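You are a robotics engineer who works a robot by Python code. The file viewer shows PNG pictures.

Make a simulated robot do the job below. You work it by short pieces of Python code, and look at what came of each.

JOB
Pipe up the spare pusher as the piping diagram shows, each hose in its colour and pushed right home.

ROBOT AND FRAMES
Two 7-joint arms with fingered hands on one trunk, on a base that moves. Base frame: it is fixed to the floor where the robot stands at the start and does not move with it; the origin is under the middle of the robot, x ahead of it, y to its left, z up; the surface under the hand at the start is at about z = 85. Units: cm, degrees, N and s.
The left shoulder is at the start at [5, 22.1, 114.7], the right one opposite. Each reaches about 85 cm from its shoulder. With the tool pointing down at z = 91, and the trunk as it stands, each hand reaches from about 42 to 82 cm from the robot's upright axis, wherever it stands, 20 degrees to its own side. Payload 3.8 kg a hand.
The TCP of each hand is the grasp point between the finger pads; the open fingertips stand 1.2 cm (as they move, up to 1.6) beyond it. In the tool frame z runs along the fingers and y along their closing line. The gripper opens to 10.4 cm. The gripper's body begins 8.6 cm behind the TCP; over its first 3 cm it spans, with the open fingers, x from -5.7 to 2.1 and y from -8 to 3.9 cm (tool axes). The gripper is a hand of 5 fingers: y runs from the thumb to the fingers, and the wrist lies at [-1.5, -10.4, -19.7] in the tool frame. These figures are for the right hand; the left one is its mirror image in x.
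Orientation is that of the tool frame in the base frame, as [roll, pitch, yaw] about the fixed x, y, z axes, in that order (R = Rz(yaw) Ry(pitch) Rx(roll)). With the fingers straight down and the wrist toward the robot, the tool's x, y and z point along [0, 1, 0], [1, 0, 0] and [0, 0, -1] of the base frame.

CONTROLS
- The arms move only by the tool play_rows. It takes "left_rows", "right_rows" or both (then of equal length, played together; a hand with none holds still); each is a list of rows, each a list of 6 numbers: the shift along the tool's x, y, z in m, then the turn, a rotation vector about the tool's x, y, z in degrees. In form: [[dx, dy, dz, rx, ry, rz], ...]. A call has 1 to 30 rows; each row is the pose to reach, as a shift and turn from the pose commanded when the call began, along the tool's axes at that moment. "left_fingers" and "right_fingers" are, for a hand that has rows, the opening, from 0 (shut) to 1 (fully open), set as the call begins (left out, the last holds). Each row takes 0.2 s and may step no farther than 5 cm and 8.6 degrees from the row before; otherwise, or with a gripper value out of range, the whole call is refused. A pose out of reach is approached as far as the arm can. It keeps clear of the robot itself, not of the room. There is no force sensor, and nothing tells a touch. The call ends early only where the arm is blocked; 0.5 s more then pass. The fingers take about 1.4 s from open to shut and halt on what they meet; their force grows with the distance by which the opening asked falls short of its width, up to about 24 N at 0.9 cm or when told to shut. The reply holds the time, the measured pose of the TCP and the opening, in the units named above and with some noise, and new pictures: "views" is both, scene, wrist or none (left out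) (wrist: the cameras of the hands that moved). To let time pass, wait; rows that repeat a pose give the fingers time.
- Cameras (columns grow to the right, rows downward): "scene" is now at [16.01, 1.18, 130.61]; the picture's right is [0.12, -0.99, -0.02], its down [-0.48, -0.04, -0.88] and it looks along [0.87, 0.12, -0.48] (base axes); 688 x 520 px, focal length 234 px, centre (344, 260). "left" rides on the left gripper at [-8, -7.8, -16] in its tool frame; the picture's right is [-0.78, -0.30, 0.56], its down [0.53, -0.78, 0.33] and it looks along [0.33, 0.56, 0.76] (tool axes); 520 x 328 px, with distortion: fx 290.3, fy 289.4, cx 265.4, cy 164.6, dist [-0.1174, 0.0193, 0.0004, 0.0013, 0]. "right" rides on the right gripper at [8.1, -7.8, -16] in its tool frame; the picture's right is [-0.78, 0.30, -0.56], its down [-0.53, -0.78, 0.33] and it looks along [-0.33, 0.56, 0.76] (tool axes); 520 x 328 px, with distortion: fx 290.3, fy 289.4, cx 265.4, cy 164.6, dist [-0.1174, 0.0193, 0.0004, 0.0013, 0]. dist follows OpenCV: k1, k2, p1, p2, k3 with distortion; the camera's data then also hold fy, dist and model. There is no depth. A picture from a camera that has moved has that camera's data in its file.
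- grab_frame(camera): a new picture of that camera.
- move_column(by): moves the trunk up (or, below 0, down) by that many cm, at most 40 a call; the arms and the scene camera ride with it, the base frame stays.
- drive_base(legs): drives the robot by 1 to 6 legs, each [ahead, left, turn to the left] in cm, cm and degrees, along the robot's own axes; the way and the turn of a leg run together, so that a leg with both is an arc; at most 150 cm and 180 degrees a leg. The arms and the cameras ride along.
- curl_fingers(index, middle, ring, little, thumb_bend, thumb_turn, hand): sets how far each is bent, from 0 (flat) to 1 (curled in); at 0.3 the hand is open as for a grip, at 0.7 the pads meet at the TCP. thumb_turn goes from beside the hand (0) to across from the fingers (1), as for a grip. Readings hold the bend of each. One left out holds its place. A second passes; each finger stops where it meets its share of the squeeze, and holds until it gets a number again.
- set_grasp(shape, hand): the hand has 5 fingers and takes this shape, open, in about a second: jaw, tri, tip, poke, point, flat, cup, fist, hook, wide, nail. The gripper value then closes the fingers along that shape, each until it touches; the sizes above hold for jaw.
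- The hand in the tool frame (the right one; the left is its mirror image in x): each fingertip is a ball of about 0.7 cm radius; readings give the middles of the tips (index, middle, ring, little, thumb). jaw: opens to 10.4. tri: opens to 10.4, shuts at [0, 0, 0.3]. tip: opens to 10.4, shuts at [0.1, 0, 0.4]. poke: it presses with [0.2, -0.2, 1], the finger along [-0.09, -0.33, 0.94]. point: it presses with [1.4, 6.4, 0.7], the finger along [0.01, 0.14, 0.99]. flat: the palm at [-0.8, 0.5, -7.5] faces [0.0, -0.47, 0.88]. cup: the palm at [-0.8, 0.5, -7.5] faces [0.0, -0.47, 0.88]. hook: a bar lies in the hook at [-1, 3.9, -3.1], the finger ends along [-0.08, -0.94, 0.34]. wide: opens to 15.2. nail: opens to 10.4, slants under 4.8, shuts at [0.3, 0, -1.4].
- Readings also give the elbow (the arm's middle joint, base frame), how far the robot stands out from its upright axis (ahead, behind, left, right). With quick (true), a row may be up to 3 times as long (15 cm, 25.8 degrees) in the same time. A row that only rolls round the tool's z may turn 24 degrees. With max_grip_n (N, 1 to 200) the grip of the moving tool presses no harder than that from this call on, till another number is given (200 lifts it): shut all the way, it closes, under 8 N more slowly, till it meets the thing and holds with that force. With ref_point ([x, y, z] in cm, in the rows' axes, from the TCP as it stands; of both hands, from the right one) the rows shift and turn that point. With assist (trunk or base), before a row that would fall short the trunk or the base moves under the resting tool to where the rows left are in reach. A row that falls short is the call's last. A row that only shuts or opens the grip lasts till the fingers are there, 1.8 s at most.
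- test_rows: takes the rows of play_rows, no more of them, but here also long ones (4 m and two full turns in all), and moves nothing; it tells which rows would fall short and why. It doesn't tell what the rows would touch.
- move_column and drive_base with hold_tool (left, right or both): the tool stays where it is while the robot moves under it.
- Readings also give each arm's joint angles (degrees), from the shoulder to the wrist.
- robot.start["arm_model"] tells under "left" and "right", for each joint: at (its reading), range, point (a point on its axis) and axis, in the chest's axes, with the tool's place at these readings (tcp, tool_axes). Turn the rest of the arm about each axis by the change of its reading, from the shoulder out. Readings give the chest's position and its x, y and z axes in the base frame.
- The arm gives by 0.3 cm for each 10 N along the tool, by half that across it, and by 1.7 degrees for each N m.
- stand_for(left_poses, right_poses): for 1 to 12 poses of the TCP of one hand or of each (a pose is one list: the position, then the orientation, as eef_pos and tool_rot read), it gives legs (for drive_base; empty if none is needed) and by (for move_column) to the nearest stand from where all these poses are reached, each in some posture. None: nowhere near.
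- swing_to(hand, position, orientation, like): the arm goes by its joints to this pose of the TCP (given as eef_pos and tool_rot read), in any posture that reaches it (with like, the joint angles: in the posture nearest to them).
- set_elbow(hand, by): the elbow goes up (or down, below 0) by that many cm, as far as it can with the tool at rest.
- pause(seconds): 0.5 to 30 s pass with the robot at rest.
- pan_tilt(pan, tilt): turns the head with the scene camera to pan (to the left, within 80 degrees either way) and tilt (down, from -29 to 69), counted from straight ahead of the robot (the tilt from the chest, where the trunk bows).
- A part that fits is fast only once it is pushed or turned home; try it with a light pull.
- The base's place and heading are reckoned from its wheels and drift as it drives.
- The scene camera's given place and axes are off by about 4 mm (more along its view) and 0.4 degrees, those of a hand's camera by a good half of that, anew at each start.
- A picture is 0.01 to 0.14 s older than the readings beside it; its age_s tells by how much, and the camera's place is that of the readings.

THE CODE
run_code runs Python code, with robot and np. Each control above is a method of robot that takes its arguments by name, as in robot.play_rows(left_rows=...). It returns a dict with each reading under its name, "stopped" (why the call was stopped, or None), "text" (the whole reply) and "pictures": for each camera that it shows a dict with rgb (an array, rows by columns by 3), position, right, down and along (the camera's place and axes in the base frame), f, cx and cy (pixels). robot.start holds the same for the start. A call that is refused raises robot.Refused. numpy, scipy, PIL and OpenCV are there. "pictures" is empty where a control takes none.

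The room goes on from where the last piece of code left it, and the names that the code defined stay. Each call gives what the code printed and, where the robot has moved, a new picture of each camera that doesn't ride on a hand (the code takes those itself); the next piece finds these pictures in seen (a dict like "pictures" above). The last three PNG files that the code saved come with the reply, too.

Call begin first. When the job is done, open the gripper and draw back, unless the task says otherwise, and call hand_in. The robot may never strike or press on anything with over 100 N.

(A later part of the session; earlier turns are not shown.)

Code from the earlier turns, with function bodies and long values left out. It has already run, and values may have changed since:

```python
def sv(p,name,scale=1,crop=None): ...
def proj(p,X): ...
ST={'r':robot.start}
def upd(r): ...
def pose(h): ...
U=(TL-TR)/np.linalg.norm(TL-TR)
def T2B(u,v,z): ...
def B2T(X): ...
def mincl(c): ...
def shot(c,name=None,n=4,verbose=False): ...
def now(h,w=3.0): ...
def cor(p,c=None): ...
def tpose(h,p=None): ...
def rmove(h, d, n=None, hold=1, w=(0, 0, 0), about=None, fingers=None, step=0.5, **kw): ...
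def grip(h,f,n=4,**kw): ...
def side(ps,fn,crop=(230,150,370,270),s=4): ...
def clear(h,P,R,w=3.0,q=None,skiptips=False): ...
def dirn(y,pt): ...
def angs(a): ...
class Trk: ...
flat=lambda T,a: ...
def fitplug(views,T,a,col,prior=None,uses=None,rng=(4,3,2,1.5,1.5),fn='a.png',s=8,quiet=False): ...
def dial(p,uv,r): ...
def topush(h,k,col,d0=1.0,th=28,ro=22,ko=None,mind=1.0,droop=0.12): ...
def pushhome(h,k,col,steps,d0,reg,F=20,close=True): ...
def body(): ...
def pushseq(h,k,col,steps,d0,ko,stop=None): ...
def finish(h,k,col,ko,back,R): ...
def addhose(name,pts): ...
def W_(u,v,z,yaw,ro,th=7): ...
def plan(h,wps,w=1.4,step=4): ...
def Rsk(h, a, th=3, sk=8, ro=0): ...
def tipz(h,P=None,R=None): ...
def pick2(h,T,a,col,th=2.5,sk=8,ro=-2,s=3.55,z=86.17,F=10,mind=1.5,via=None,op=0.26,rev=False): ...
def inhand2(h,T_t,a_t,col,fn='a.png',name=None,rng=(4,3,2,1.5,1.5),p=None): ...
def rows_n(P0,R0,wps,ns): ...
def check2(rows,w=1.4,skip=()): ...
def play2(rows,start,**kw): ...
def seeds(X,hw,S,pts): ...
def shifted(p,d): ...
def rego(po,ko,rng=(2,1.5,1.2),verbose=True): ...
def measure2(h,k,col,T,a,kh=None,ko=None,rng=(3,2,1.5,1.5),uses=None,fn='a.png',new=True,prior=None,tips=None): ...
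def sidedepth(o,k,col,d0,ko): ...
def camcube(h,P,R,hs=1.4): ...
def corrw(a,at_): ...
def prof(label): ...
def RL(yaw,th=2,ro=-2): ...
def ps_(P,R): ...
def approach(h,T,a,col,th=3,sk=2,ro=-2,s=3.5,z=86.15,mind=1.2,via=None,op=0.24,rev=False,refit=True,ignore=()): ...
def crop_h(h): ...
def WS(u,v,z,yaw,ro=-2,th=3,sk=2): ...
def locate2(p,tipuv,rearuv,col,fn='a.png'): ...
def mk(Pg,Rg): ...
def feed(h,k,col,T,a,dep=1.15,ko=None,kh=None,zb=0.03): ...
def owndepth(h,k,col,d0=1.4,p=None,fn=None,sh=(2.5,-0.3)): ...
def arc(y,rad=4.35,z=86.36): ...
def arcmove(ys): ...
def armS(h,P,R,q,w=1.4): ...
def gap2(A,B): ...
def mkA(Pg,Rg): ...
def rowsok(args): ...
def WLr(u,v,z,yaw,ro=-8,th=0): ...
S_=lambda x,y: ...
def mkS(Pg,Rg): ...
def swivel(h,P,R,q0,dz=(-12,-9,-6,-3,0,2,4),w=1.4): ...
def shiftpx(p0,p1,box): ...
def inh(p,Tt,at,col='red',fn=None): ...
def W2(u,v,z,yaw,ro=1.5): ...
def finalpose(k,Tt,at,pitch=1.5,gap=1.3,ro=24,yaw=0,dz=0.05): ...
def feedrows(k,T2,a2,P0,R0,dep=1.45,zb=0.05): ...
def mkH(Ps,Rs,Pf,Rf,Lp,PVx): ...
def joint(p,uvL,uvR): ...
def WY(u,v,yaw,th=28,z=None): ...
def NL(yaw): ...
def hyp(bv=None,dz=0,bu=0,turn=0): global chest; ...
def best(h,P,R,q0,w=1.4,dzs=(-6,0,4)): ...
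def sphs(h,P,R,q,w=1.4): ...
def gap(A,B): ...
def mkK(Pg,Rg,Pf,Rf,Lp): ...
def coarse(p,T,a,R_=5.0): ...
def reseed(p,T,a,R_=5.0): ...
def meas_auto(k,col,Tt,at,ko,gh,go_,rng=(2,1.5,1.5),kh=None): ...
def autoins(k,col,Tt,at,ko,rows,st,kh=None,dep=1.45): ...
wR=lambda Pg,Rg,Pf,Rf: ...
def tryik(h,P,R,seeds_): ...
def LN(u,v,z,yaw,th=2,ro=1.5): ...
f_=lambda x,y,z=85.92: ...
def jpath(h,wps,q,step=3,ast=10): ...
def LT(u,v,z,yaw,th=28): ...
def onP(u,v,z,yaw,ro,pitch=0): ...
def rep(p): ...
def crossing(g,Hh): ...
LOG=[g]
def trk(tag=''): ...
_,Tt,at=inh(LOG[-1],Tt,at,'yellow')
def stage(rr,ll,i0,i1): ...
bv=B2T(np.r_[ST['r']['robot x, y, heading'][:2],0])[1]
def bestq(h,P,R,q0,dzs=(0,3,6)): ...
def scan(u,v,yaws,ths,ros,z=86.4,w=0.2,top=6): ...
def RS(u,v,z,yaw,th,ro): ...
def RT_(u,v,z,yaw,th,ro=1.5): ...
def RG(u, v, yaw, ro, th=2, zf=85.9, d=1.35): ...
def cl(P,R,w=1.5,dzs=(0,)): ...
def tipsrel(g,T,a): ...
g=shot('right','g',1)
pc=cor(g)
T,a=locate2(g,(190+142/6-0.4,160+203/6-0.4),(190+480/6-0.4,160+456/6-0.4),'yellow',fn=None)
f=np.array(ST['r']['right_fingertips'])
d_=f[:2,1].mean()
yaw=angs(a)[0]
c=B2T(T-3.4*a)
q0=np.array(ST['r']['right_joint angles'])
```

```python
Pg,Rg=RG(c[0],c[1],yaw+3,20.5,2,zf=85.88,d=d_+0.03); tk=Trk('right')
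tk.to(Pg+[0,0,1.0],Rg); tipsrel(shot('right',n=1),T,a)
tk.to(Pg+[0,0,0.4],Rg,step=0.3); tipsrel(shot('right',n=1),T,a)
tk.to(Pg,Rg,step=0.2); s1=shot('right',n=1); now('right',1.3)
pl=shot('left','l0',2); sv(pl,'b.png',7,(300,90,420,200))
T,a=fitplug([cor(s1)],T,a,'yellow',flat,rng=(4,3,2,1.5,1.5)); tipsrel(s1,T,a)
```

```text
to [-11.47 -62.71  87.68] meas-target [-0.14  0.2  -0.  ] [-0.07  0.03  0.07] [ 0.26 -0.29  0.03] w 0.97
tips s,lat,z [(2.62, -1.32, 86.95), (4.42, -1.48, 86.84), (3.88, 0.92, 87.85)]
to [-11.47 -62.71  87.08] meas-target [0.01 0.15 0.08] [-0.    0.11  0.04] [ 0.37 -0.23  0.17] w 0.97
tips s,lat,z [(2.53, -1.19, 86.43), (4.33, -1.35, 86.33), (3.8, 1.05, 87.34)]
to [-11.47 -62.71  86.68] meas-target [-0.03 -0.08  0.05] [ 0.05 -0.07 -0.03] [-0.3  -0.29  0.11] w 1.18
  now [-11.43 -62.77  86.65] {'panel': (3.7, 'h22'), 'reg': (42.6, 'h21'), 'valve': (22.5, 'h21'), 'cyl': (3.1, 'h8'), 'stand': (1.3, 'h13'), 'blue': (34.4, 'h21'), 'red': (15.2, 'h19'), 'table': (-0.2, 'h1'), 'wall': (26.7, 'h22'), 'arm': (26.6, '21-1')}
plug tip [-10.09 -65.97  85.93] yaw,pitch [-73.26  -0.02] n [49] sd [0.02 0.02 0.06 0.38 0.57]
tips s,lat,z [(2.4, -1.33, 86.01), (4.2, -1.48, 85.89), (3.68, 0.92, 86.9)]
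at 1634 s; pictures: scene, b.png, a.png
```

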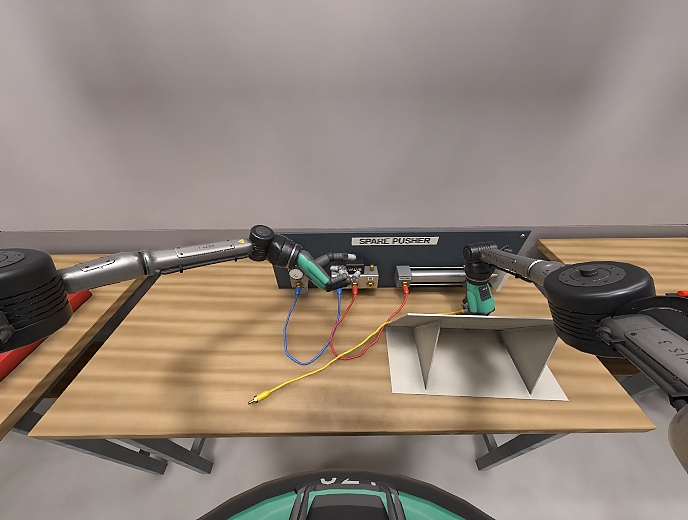

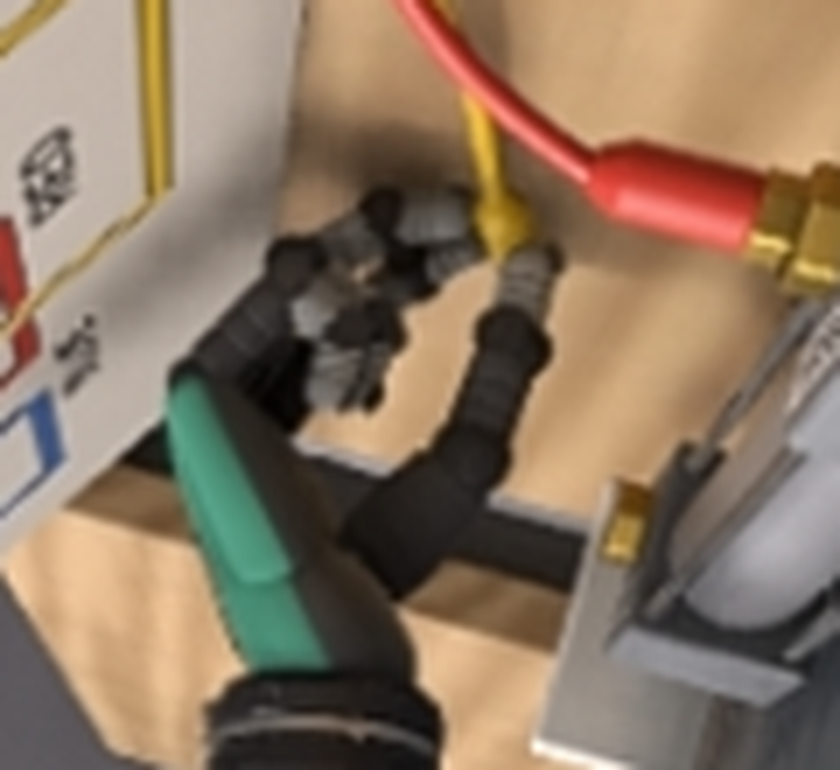

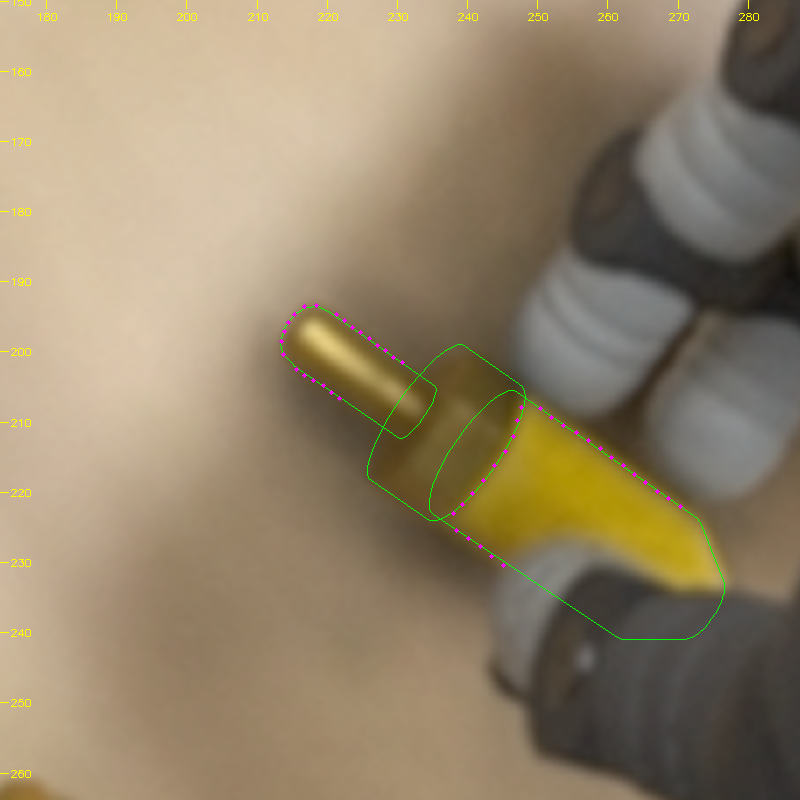

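```python
v0=B2T(T-3.4*a)[1]; seq=[s1]
def stepto(yaw,ro,u,th,v=None,zf=85.86):
    P,R=RG(u,v0 if v is None else v,yaw,ro,th,zf=zf+0.015*max(0,th-2),d=1.25); q0[:]=ST['r']['right_joint angles']
    e=cl(P,R,1.3); print(e); assert e[0]<0.5 and min([v_[0] for v_ in e[2].values()]+[3])>0.8
    tk.to(P,R,step=0.4,astep=2.5); s=shot('right',n=1); seq.append(s); print('  ',tipz('right'),ST['r']['right_gripper_width'],mincl({k_:v_ for k_,v_ in clear('right',*pose('right'),1.3,ST['r']['right_joint angles']).items() if k_!='table'}))
stepto(-55,19.5,-11.0,4); stepto(-42,17.5,-11.0,6.5); stepto(-29,14.5,-11.3,8)
side(seq,'a.png',(200,170,300,270),4.5); pl=shot('left','l0',2); sv(pl,'b.png',6,(270,80,450,250))
```

```text
(np.float64(0.0), np.float64(35.0), {'panel': (2.1, 'h22'), 'stand': (1.1, 'h13')})
to [-11.3  -62.84  86.68] meas-target [-0.11  0.04  0.12] [-0.15  0.15 -0.01] [ 0.02 -0.01 -0.01] w 0.97
   [86.11 85.96 86.93] 0.97 ('stand', 0.9, 'h13')
(np.float64(0.0), np.float64(42.0), {'panel': (1.5, 'h22'), 'stand': (1.0, 'h13')})
to [-11.26 -62.87  86.68] meas-target [-0.05 -0.1   0.08] [-0.06 -0.11  0.03] [ 0.06  0.06 -0.1 ] w 1.06
   [86.17 85.92 86.88] 1.06 ('stand', 1.0, 'h13')
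(np.float64(0.0), np.float64(50.0), {'panel': (1.4, 'h22'), 'stand': (1.0, 'h13')})
to [-11.51 -62.89  86.64] meas-target [0.25 0.04 0.18] [0.09 0.02 0.2 ] [ 0.13 -0.07  0.27] w 0.98
   [86.24 86.01 86.87] 0.98 ('stand', 1.2, 'h13')
at 1639 s; pictures: scene, a.png, b.png
```

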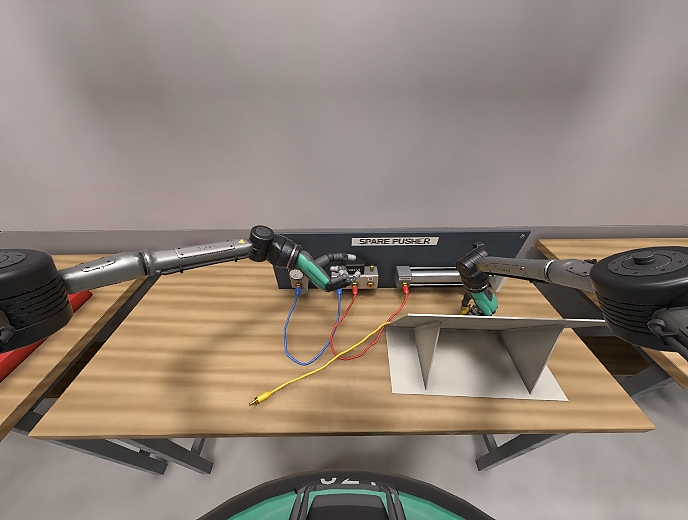

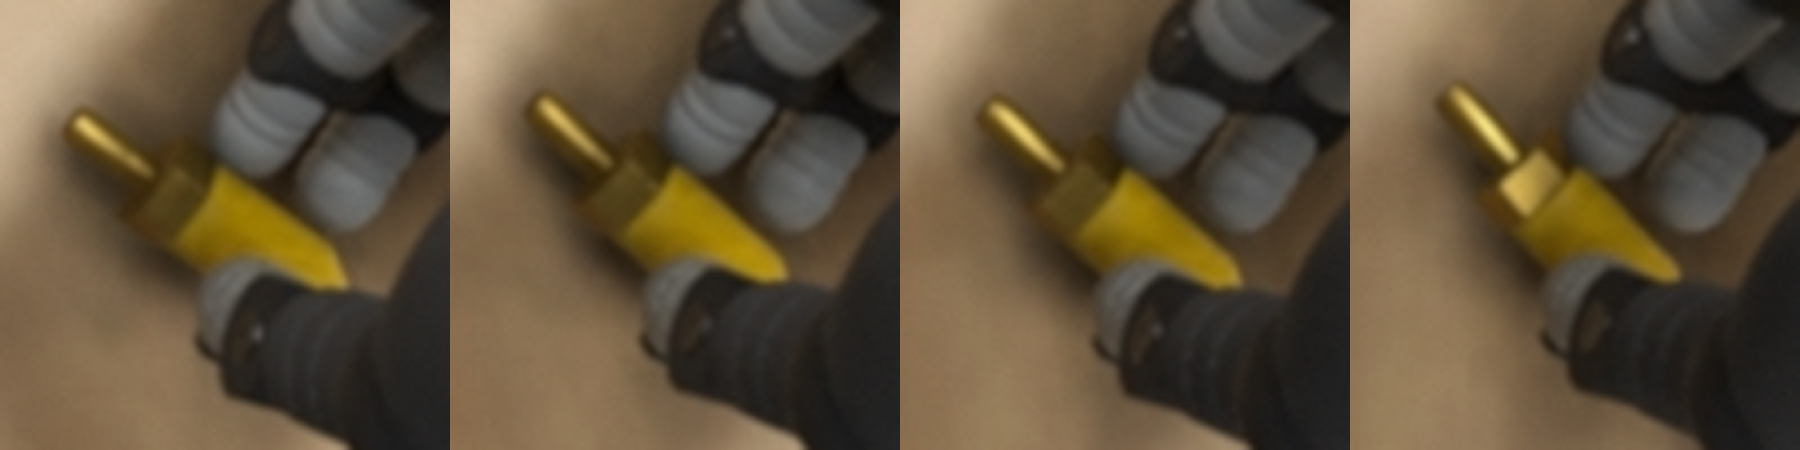

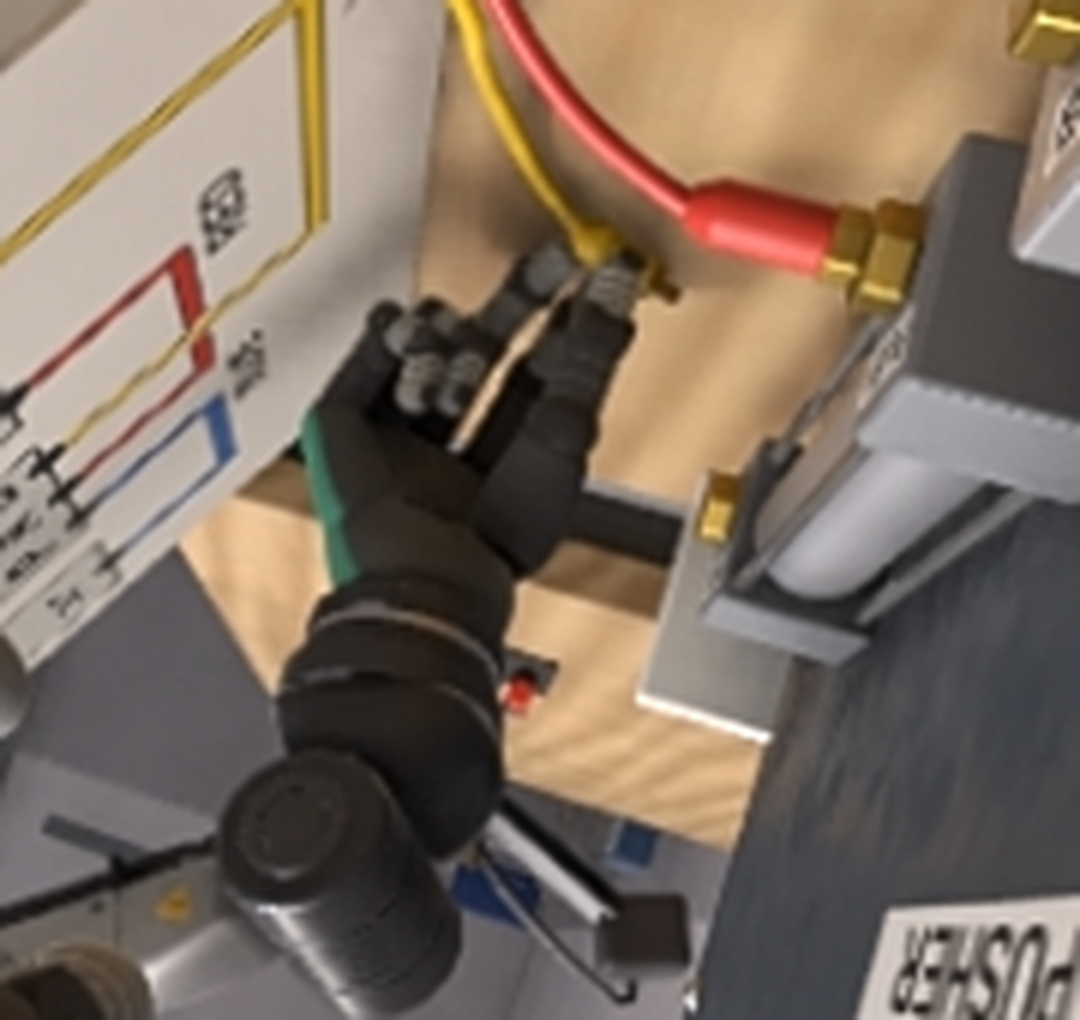

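```python
s=seq[-1]; T,a=locate2(s,(200+(1447-1350)/4.5-0.4,170+92/4.5-0.4),(200+(1680-1350)/4.5-0.4,170+330/4.5-0.4),'yellow',fn='a.png'); tipsrel(s,T,a)
for yaw_,ro,u,th in [(-29,8,-11.5,9),(-22,6,-11.7,8),(-15,4,-11.9,7),(-5,2,-12.1,5),(8,1.5,-12.1,2)]:
    P,R=RG(u,v0,yaw_,ro,th,d=1.25); print(yaw_,ro,cl(P,R,1.3),camcube('right',P,R)[:,0].max().round(1))
```

```text
seed [ -8.63 -64.95  85.92] (np.float64(-45.36054914535161), np.float64(0.0)) 5.1850067360853105
plug tip [ -8.59 -65.03  85.93] yaw,pitch [-46.64  -0.08] n [53] sd [0.02 0.02 0.06 0.45 0.57]
tips s,lat,z [(2.23, -1.14, 86.24), (3.8, -1.69, 86.01), (3.89, 0.95, 86.87)]
-29 8 (np.float64(0.0), np.float64(47.0), {'panel': (0.8, 'h22'), 'stand': (1.1, 'h13')}) -2.1
-22 6 (np.float64(0.0), np.float64(50.0), {'panel': (0.8, 'h22'), 'stand': (1.3, 'h13')}) -2.0
-15 4 (np.float64(0.0), np.float64(53.0), {'panel': (1.1, 'h22'), 'stand': (1.6, 'h13')}) -2.1
-5 2 (np.float64(0.0), np.float64(58.0), {'panel': (1.6, 'h22'), 'stand': (1.9, 'h11')}) -2.6
8 1.5 (np.float64(0.0), np.float64(62.0), {'panel': (2.6, 'h22'), 'stand': (2.6, 'h11')}) -3.6
at 1639 s; pictures: a.png
```

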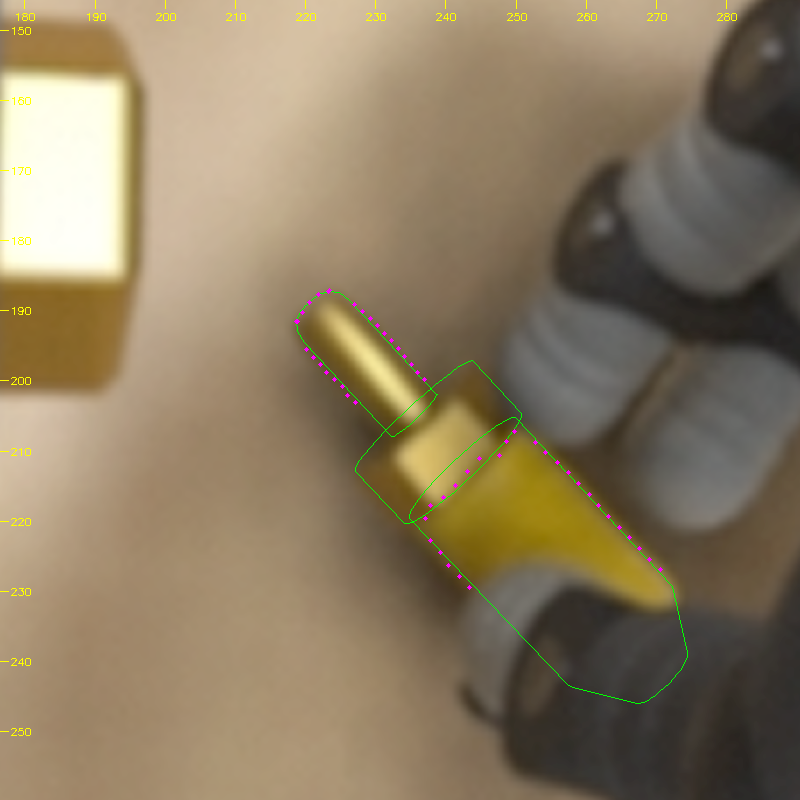

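```python
seq=[seq[-1]]; grip('right',0.105,1,max_grip_n=4)
stepto(-25,10,-11.5,8.5,v0+1.2,zf=85.8); stepto(-18,5,-11.8,7.5,v0+2.4,zf=85.8)
s=seq[-1]; side(seq,'b.png',(200,170,300,270),6)
P,R=tpose('right',s); T=reseed(cor(s),P+R@np.array([3.4,0.5,0.5]),dirn(-26,0),7); T[2]=85.92
T,a=fitplug([cor(s)],T,dirn(-26,0),'yellow',flat,rng=(4,3,2,1.5,1.5)); tipsrel(s,T,a)
```

```text
grip 0.99 [0.65, 0.66, 0.95, 0.96, 0.66, 1.0] [[0.82, 1.17, 0.42], [-0.86, 1.21, 0.4], [0.06, -1.34, 0.36]]
(np.float64(0.0), np.float64(52.0), {'panel': (1.1, 'h22'), 'stand': (1.1, 'h13')})
to [-11.68 -61.65  86.5 ] meas-target [-0.04 -0.12  0.13] [-0.15 -0.31  0.03] [-0.26  0.26  0.13] w 1.3
   [86.11 86.03 86.69] 1.3 ('stand', 1.0, 'h13')
(np.float64(0.0), np.float64(53.0), {'panel': (0.9, 'h22'), 'stand': (1.4, 'h13')})
to [-11.94 -60.43  86.38] meas-target [ 0.12 -0.14  0.16] [ 0.11 -0.14  0.15] [ 0.13  0.1  -0.17] w 1.35
   [86.17 85.97 86.48] 1.35 ('panel', 0.7, 'h22')
  coarse [-3.5  1.5] 0.115
plug tip [ -8.41 -62.04  85.93] yaw,pitch [-24.65  -0.08] n [55] sd [0.02 0.03 0.06 0.5  0.57]
tips s,lat,z [(2.62, -1.19, 86.18), (4.37, -1.43, 85.98), (3.84, 1.25, 86.49)]
at 1642 s; pictures: scene, b.png, a.png
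```

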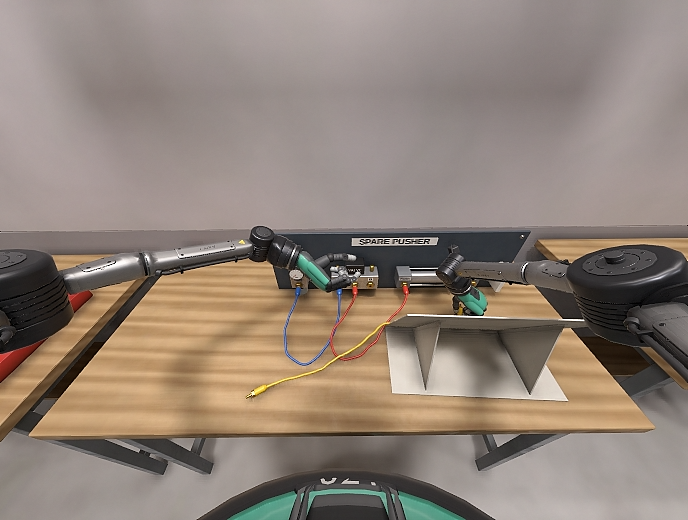

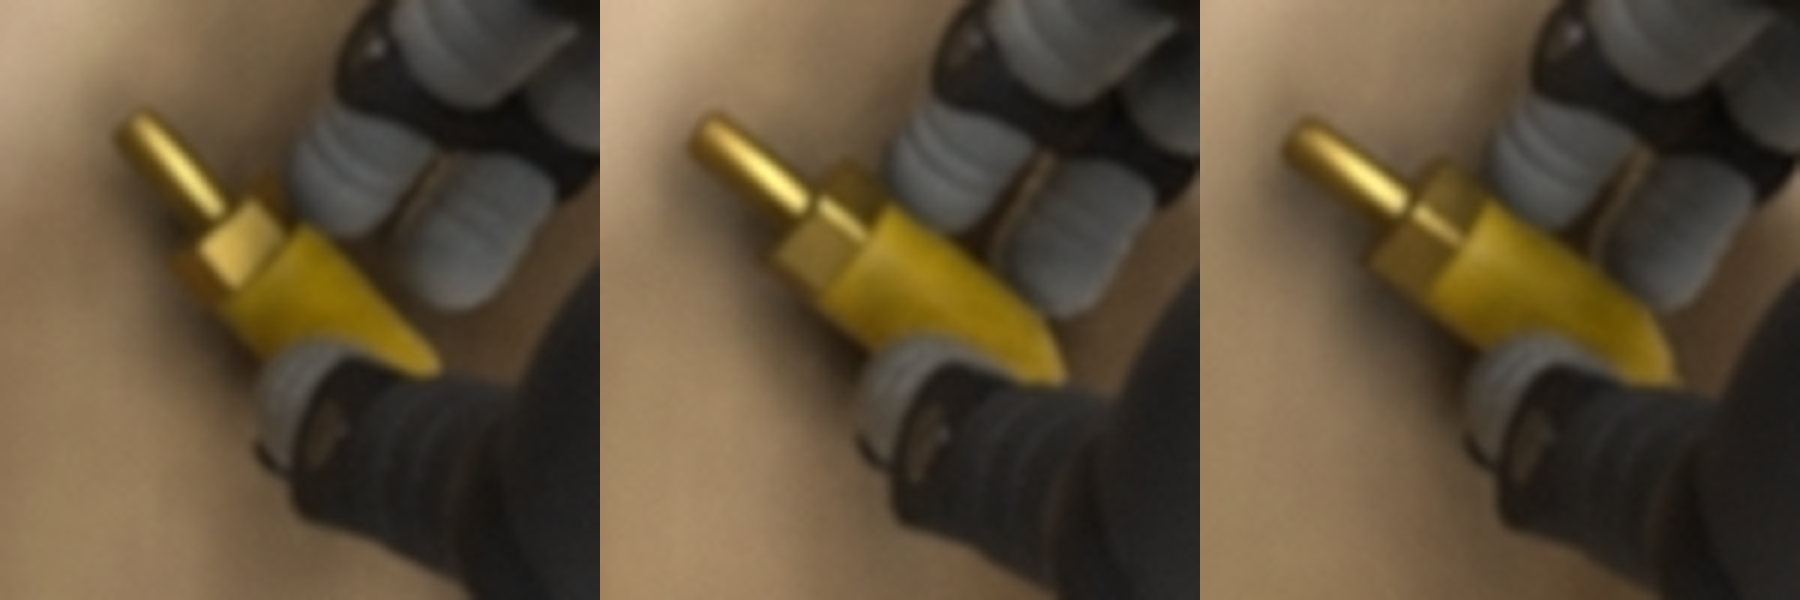

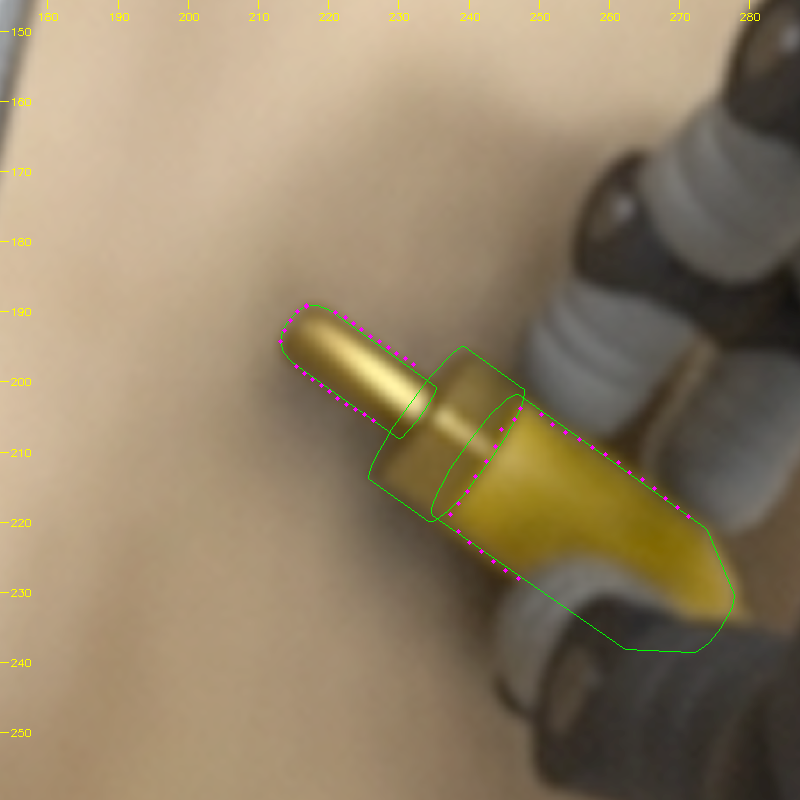

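```python
seq=[seq[-1]]
stepto(-5,2.5,-12.15,5,v0+3.0,zf=85.85); stepto(7,1.0,-12.2,2,v0+3.2,zf=85.85)
s=seq[-1]; side(seq,'b.png',(200,170,300,270),6); now('right',1.3)
P,R=tpose('right',s); T=reseed(cor(s),P+R@np.array([3.5,0.3,0.5]),dirn(3,0),7); T[2]=85.97
T,a=fitplug([cor(s)],T,dirn(3,0),'yellow',flat,rng=(4,3,2,1.5,1.5)); tipsrel(s,T,a); print(R.T@(T-P),R.T@a)
```

```text
(np.float64(0.0), np.float64(59.0), {'panel': (1.7, 'h22'), 'stand': (1.7, 'h11')})
to [-12.24 -59.84  86.34] meas-target [ 0.16 -0.13  0.21] [ 0.13 -0.13  0.12] [-0.03  0.08 -0.15] w 1.4
   [86.1  86.08 86.43] 1.4 ('panel', 1.5, 'h22')
(np.float64(0.0), np.float64(63.0), {'panel': (2.5, 'h22'), 'stand': (2.3, 'h11')})
to [-12.24 -59.64  86.27] meas-target [-0.03 -0.01  0.07] [-0.04  0.08  0.02] [ 0.29  0.01 -0.  ] w 1.34
   [85.86 85.96 86.08] 1.34 ('stand', 2.3, 'h11')
  now [-12.28 -59.56  86.29] {'panel': (2.5, 'h22'), 'reg': (34.5, 'h21'), 'valve': (14.7, 'h22'), 'cyl': (4.5, 'h22'), 'stand': (2.3, 'h11'), 'blue': (25.4, 'h21'), 'red': (9.8, 'h22'), 'table': (-0.1, 'h1'), 'wall': (25.5, 'h22'), 'arm': (16.8, '21-1')}
  coarse [ 0.5 -6. ] 0.115
plug tip [ -8.49 -59.86  85.92] yaw,pitch [-4.92 -0.04] n [57] sd [0.02 0.03 0.06 0.52 0.57]
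tips s,lat,z [(2.5, -1.25, 85.86), (4.35, -1.36, 85.96), (4.11, 1.22, 86.08)]
[3.69 0.81 0.53] [0.97 0.24 0.03]
at 1645 s; pictures: scene, b.png, a.png
```

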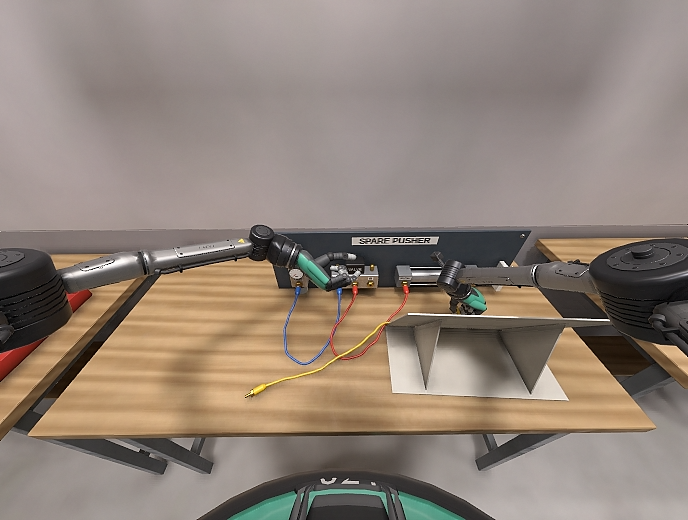

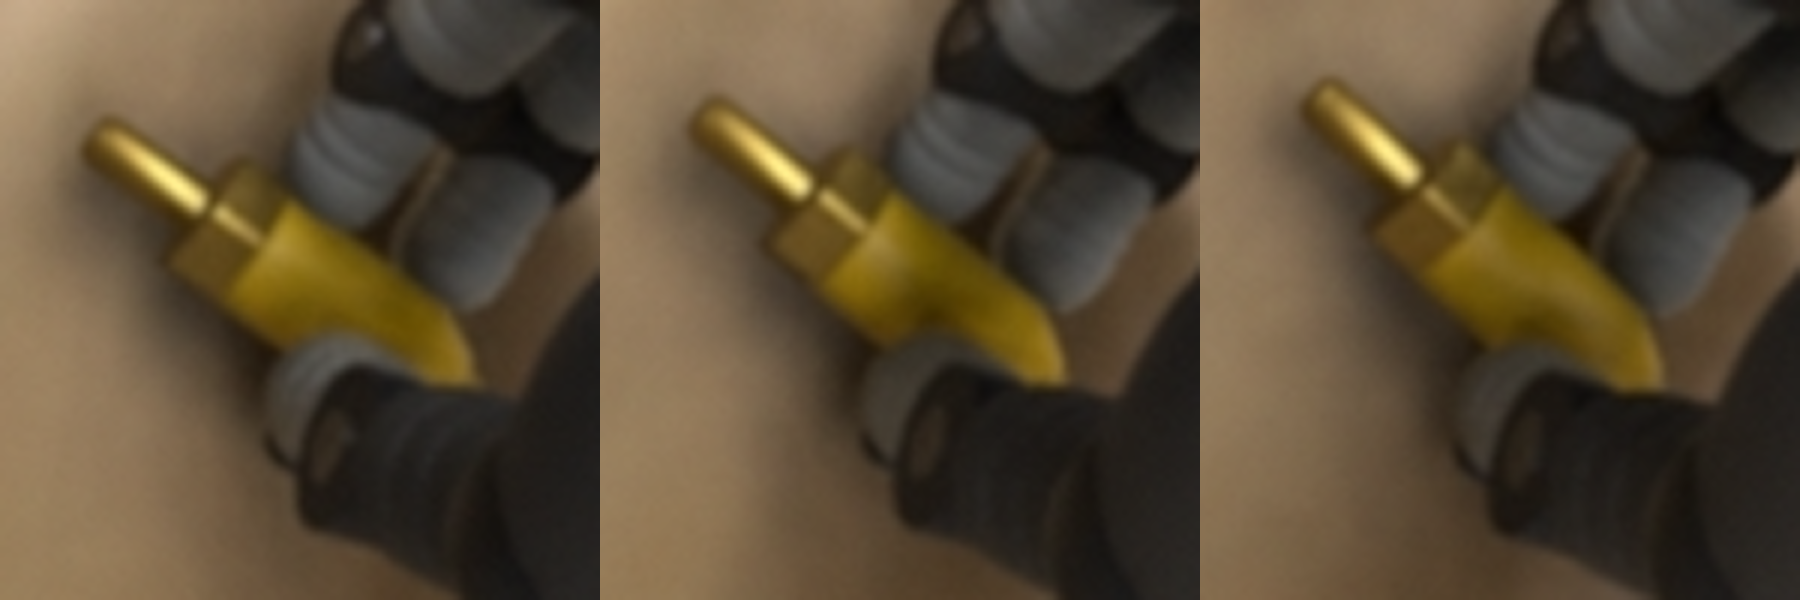

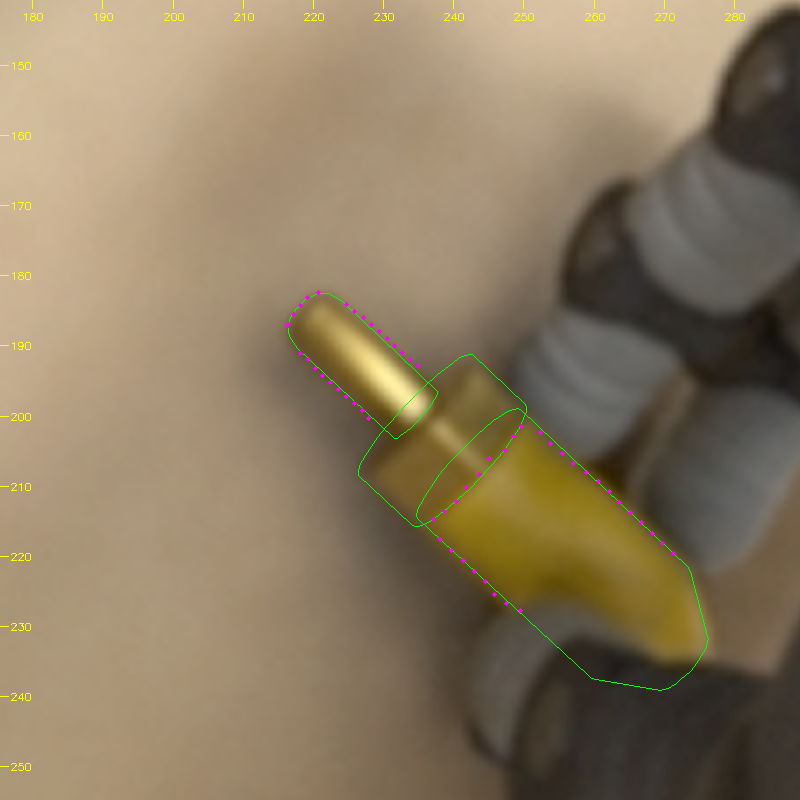

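```python
def seat(tag=''):
    global T,a,Tt,at
    s=shot('right',n=1); LOG.append(s); P,R=tpose('right',s); pc=cor(s)
    T0=reseed(pc,P+R@Tt,R@at,6); T0[2]=85.92
    T,a=fitplug([pc],T0,dirn(angs(R@at)[0],0),'yellow',flat,rng=(4,3,2,1.5,1.5),quiet=True); Tt,at=R.T@(T-P),R.T@a
    print(tag,B2T(P),'Tt',Tt,'at',at,'s0 %.2f'%(Tt[0]/at[0]),'yaw %.1f'%angs(a)[0]); tipsrel(s,T,a)
Tt,at=R.T@(T-P),R.T@a; LOG=[s]
upd(robot.set_elbow(hand='right',by=2)); rmove('right',-0.6*U,step=0.3); seat('back')
rmove('right',0.4*U,step=0.15,hold=0); seat('pre')
rmove('right',0.8*U,step=0.12,hold=1,fingers=0,max_grip_n=13); seat('sq'); now('right',1.3)
side(LOG,'b.png',(200,170,300,270),4.5)
```

```text
rmove right asked [-0.6  0.   0. ] got [-0.57  0.05  0.08] rot [ 0.02 -0.01  0.08] at [-12.76 -59.4   86.4 ] w 1.24
  coarse [0.5 2.5] 0.117
back [-12.76 -59.4   86.4 ] Tt [3.71 0.65 0.58] at [0.98 0.17 0.03] s0 3.77 yaw -1.0
tips s,lat,z [(2.58, -1.24, 85.92), (4.43, -1.22, 86.02), (4.02, 1.34, 86.14)]
rmove right asked [0.4 0.  0. ] got [ 0.24 -0.12 -0.15] rot [-0.05  0.05  0.01] at [-12.52 -59.53  86.26] w 1.19
  coarse [2.5 3. ] 0.121
pre [-12.52 -59.53  86.26] Tt [3.66 0.46 0.43] at [0.99 0.15 0.03] s0 3.70 yaw 0.4
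tips s,lat,z [(2.65, -1.27, 85.89), (4.41, -1.32, 85.76), (4.04, 1.25, 86.04)]
rmove right asked [ 0.8 -0.   0. ] got [0.75 0.1  0.09] rot [ 0.05  0.05 -0.05] at [-11.77 -59.43  86.34] w 1.16
  coarse [1. 3.] 0.119
sq [-11.77 -59.43  86.34] Tt [3.6  0.29 0.52] at [1.   0.09 0.03] s0 3.61 yaw 3.9
tips s,lat,z [(2.58, -1.17, 85.96), (4.41, -1.21, 85.85), (3.84, 1.19, 86.14)]
  now [-11.63 -59.5   86.44] {'panel': (1.9, 'h22'), 'reg': (34.3, 'h21'), 'valve': (14.6, 'h22'), 'cyl': (4.0, 'h14'), 'stand': (2.2, 'fa4'), 'blue': (25.4, 'h21'), 'red': (9.9, 'h22'), 'table': (0.0, 'h1'), 'wall': (24.9, 'h22'), 'arm': (16.7, '21-1')}
at 1650 s; pictures: scene, a.png, b.png
```

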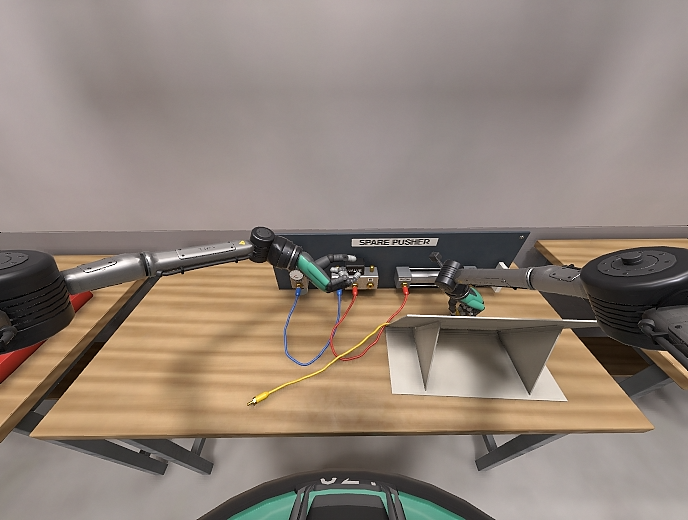

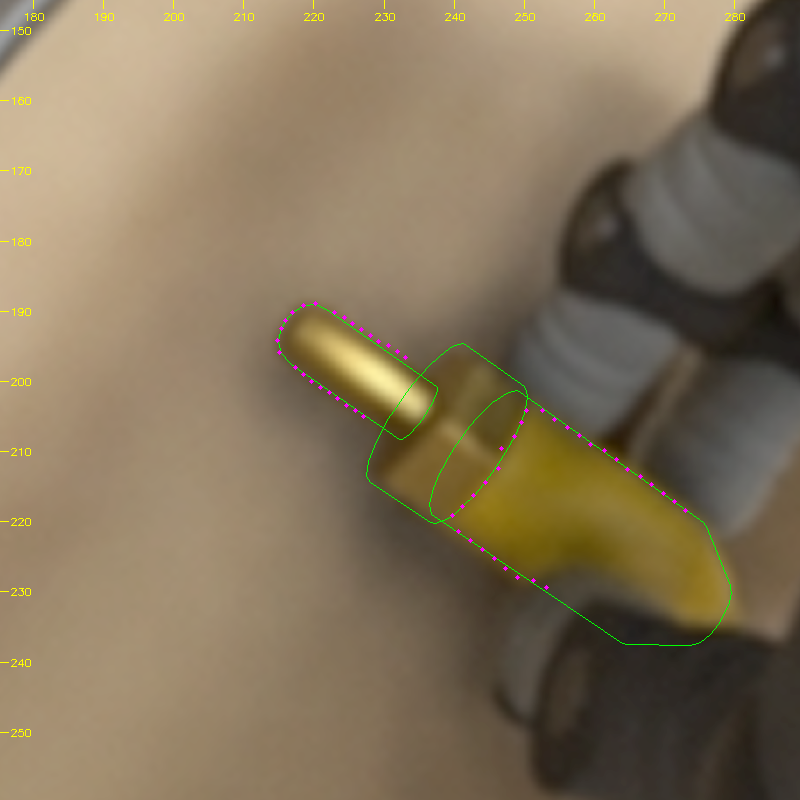

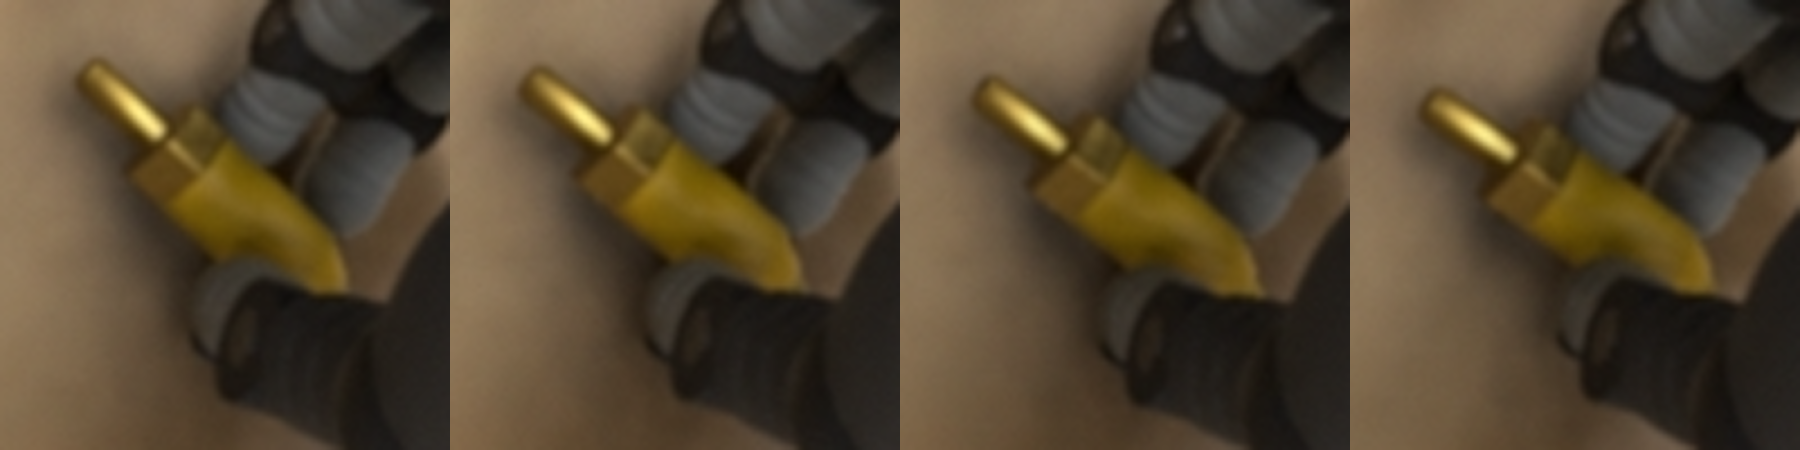

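```python
tk=Trk('right'); LOG=LOG[-1:]
P0,R0=tk.est(); q0=np.array(ST['r']['right_joint angles'])
for v_ in (-62.5,-65.5):
    P=T2B(-12.0,v_,86.42); print(cl(P,R0,1.3)); tk.to(P,R0,step=0.4); seat(); now('right',1.3)
side(LOG,'b.png',(200,170,300,270),5); pl=shot('left','l0',2); sv(pl,'c.png',5,(270,0,470,220))
```

```text
(np.float64(0.0), np.float64(60.0), {'panel': (2.2, 'h22'), 'stand': (2.2, 'fa4')})
to [-12.   -62.5   86.42] meas-target [ 0.07  0.08 -0.1 ] [-0.07  0.2  -0.14] [ 0.14 -0.14 -0.02] w 1.22
  coarse [ 1.  -0.5] 0.127
 [-11.93 -62.42  86.32] Tt [3.68 0.39 0.51] at [0.99 0.13 0.03] s0 3.71 yaw 1.5
tips s,lat,z [(2.61, -1.19, 85.93), (4.43, -1.27, 85.92), (3.82, 1.19, 86.08)]
  now [-12.07 -62.3   86.28] {'panel': (2.3, 'h22'), 'reg': (37.2, 'h21'), 'valve': (17.3, 'h22'), 'cyl': (4.5, 'h22'), 'stand': (2.1, 'fa4'), 'blue': (27.9, 'h21'), 'red': (11.6, 'h22'), 'table': (-0.1, 'h1'), 'wall': (25.3, 'h22'), 'arm': (19.6, '21-1')}
(np.float64(0.0), np.float64(58.0), {'panel': (2.2, 'h22'), 'stand': (2.1, 'fa4')})
to [-12.   -65.5   86.42] meas-target [ 0.17 -0.05 -0.06] [ 0.1  -0.13 -0.11] [ 0.14 -0.07 -0.06] w 1.22
  coarse [1.5 1.5] 0.126
 [-11.83 -65.55  86.36] Tt [3.66 0.36 0.54] at [0.99 0.12 0.03] s0 3.69 yaw 1.9
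tips s,lat,z [(2.6, -1.2, 85.98), (4.42, -1.26, 85.97), (3.95, 1.14, 86.19)]
  now [-11.9  -65.63  86.31] {'panel': (2.1, 'h22'), 'reg': (40.3, 'h21'), 'valve': (20.4, 'h22'), 'cyl': (4.1, 'h5'), 'stand': (2.0, 'fa4'), 'blue': (30.8, 'h21'), 'red': (13.8, 'h21'), 'table': (-0.1, 'h1'), 'wall': (25.1, 'h22'), 'arm': (22.9, '21-1')}
at 1654 s; pictures: scene, a.png, b.png, c.png
```

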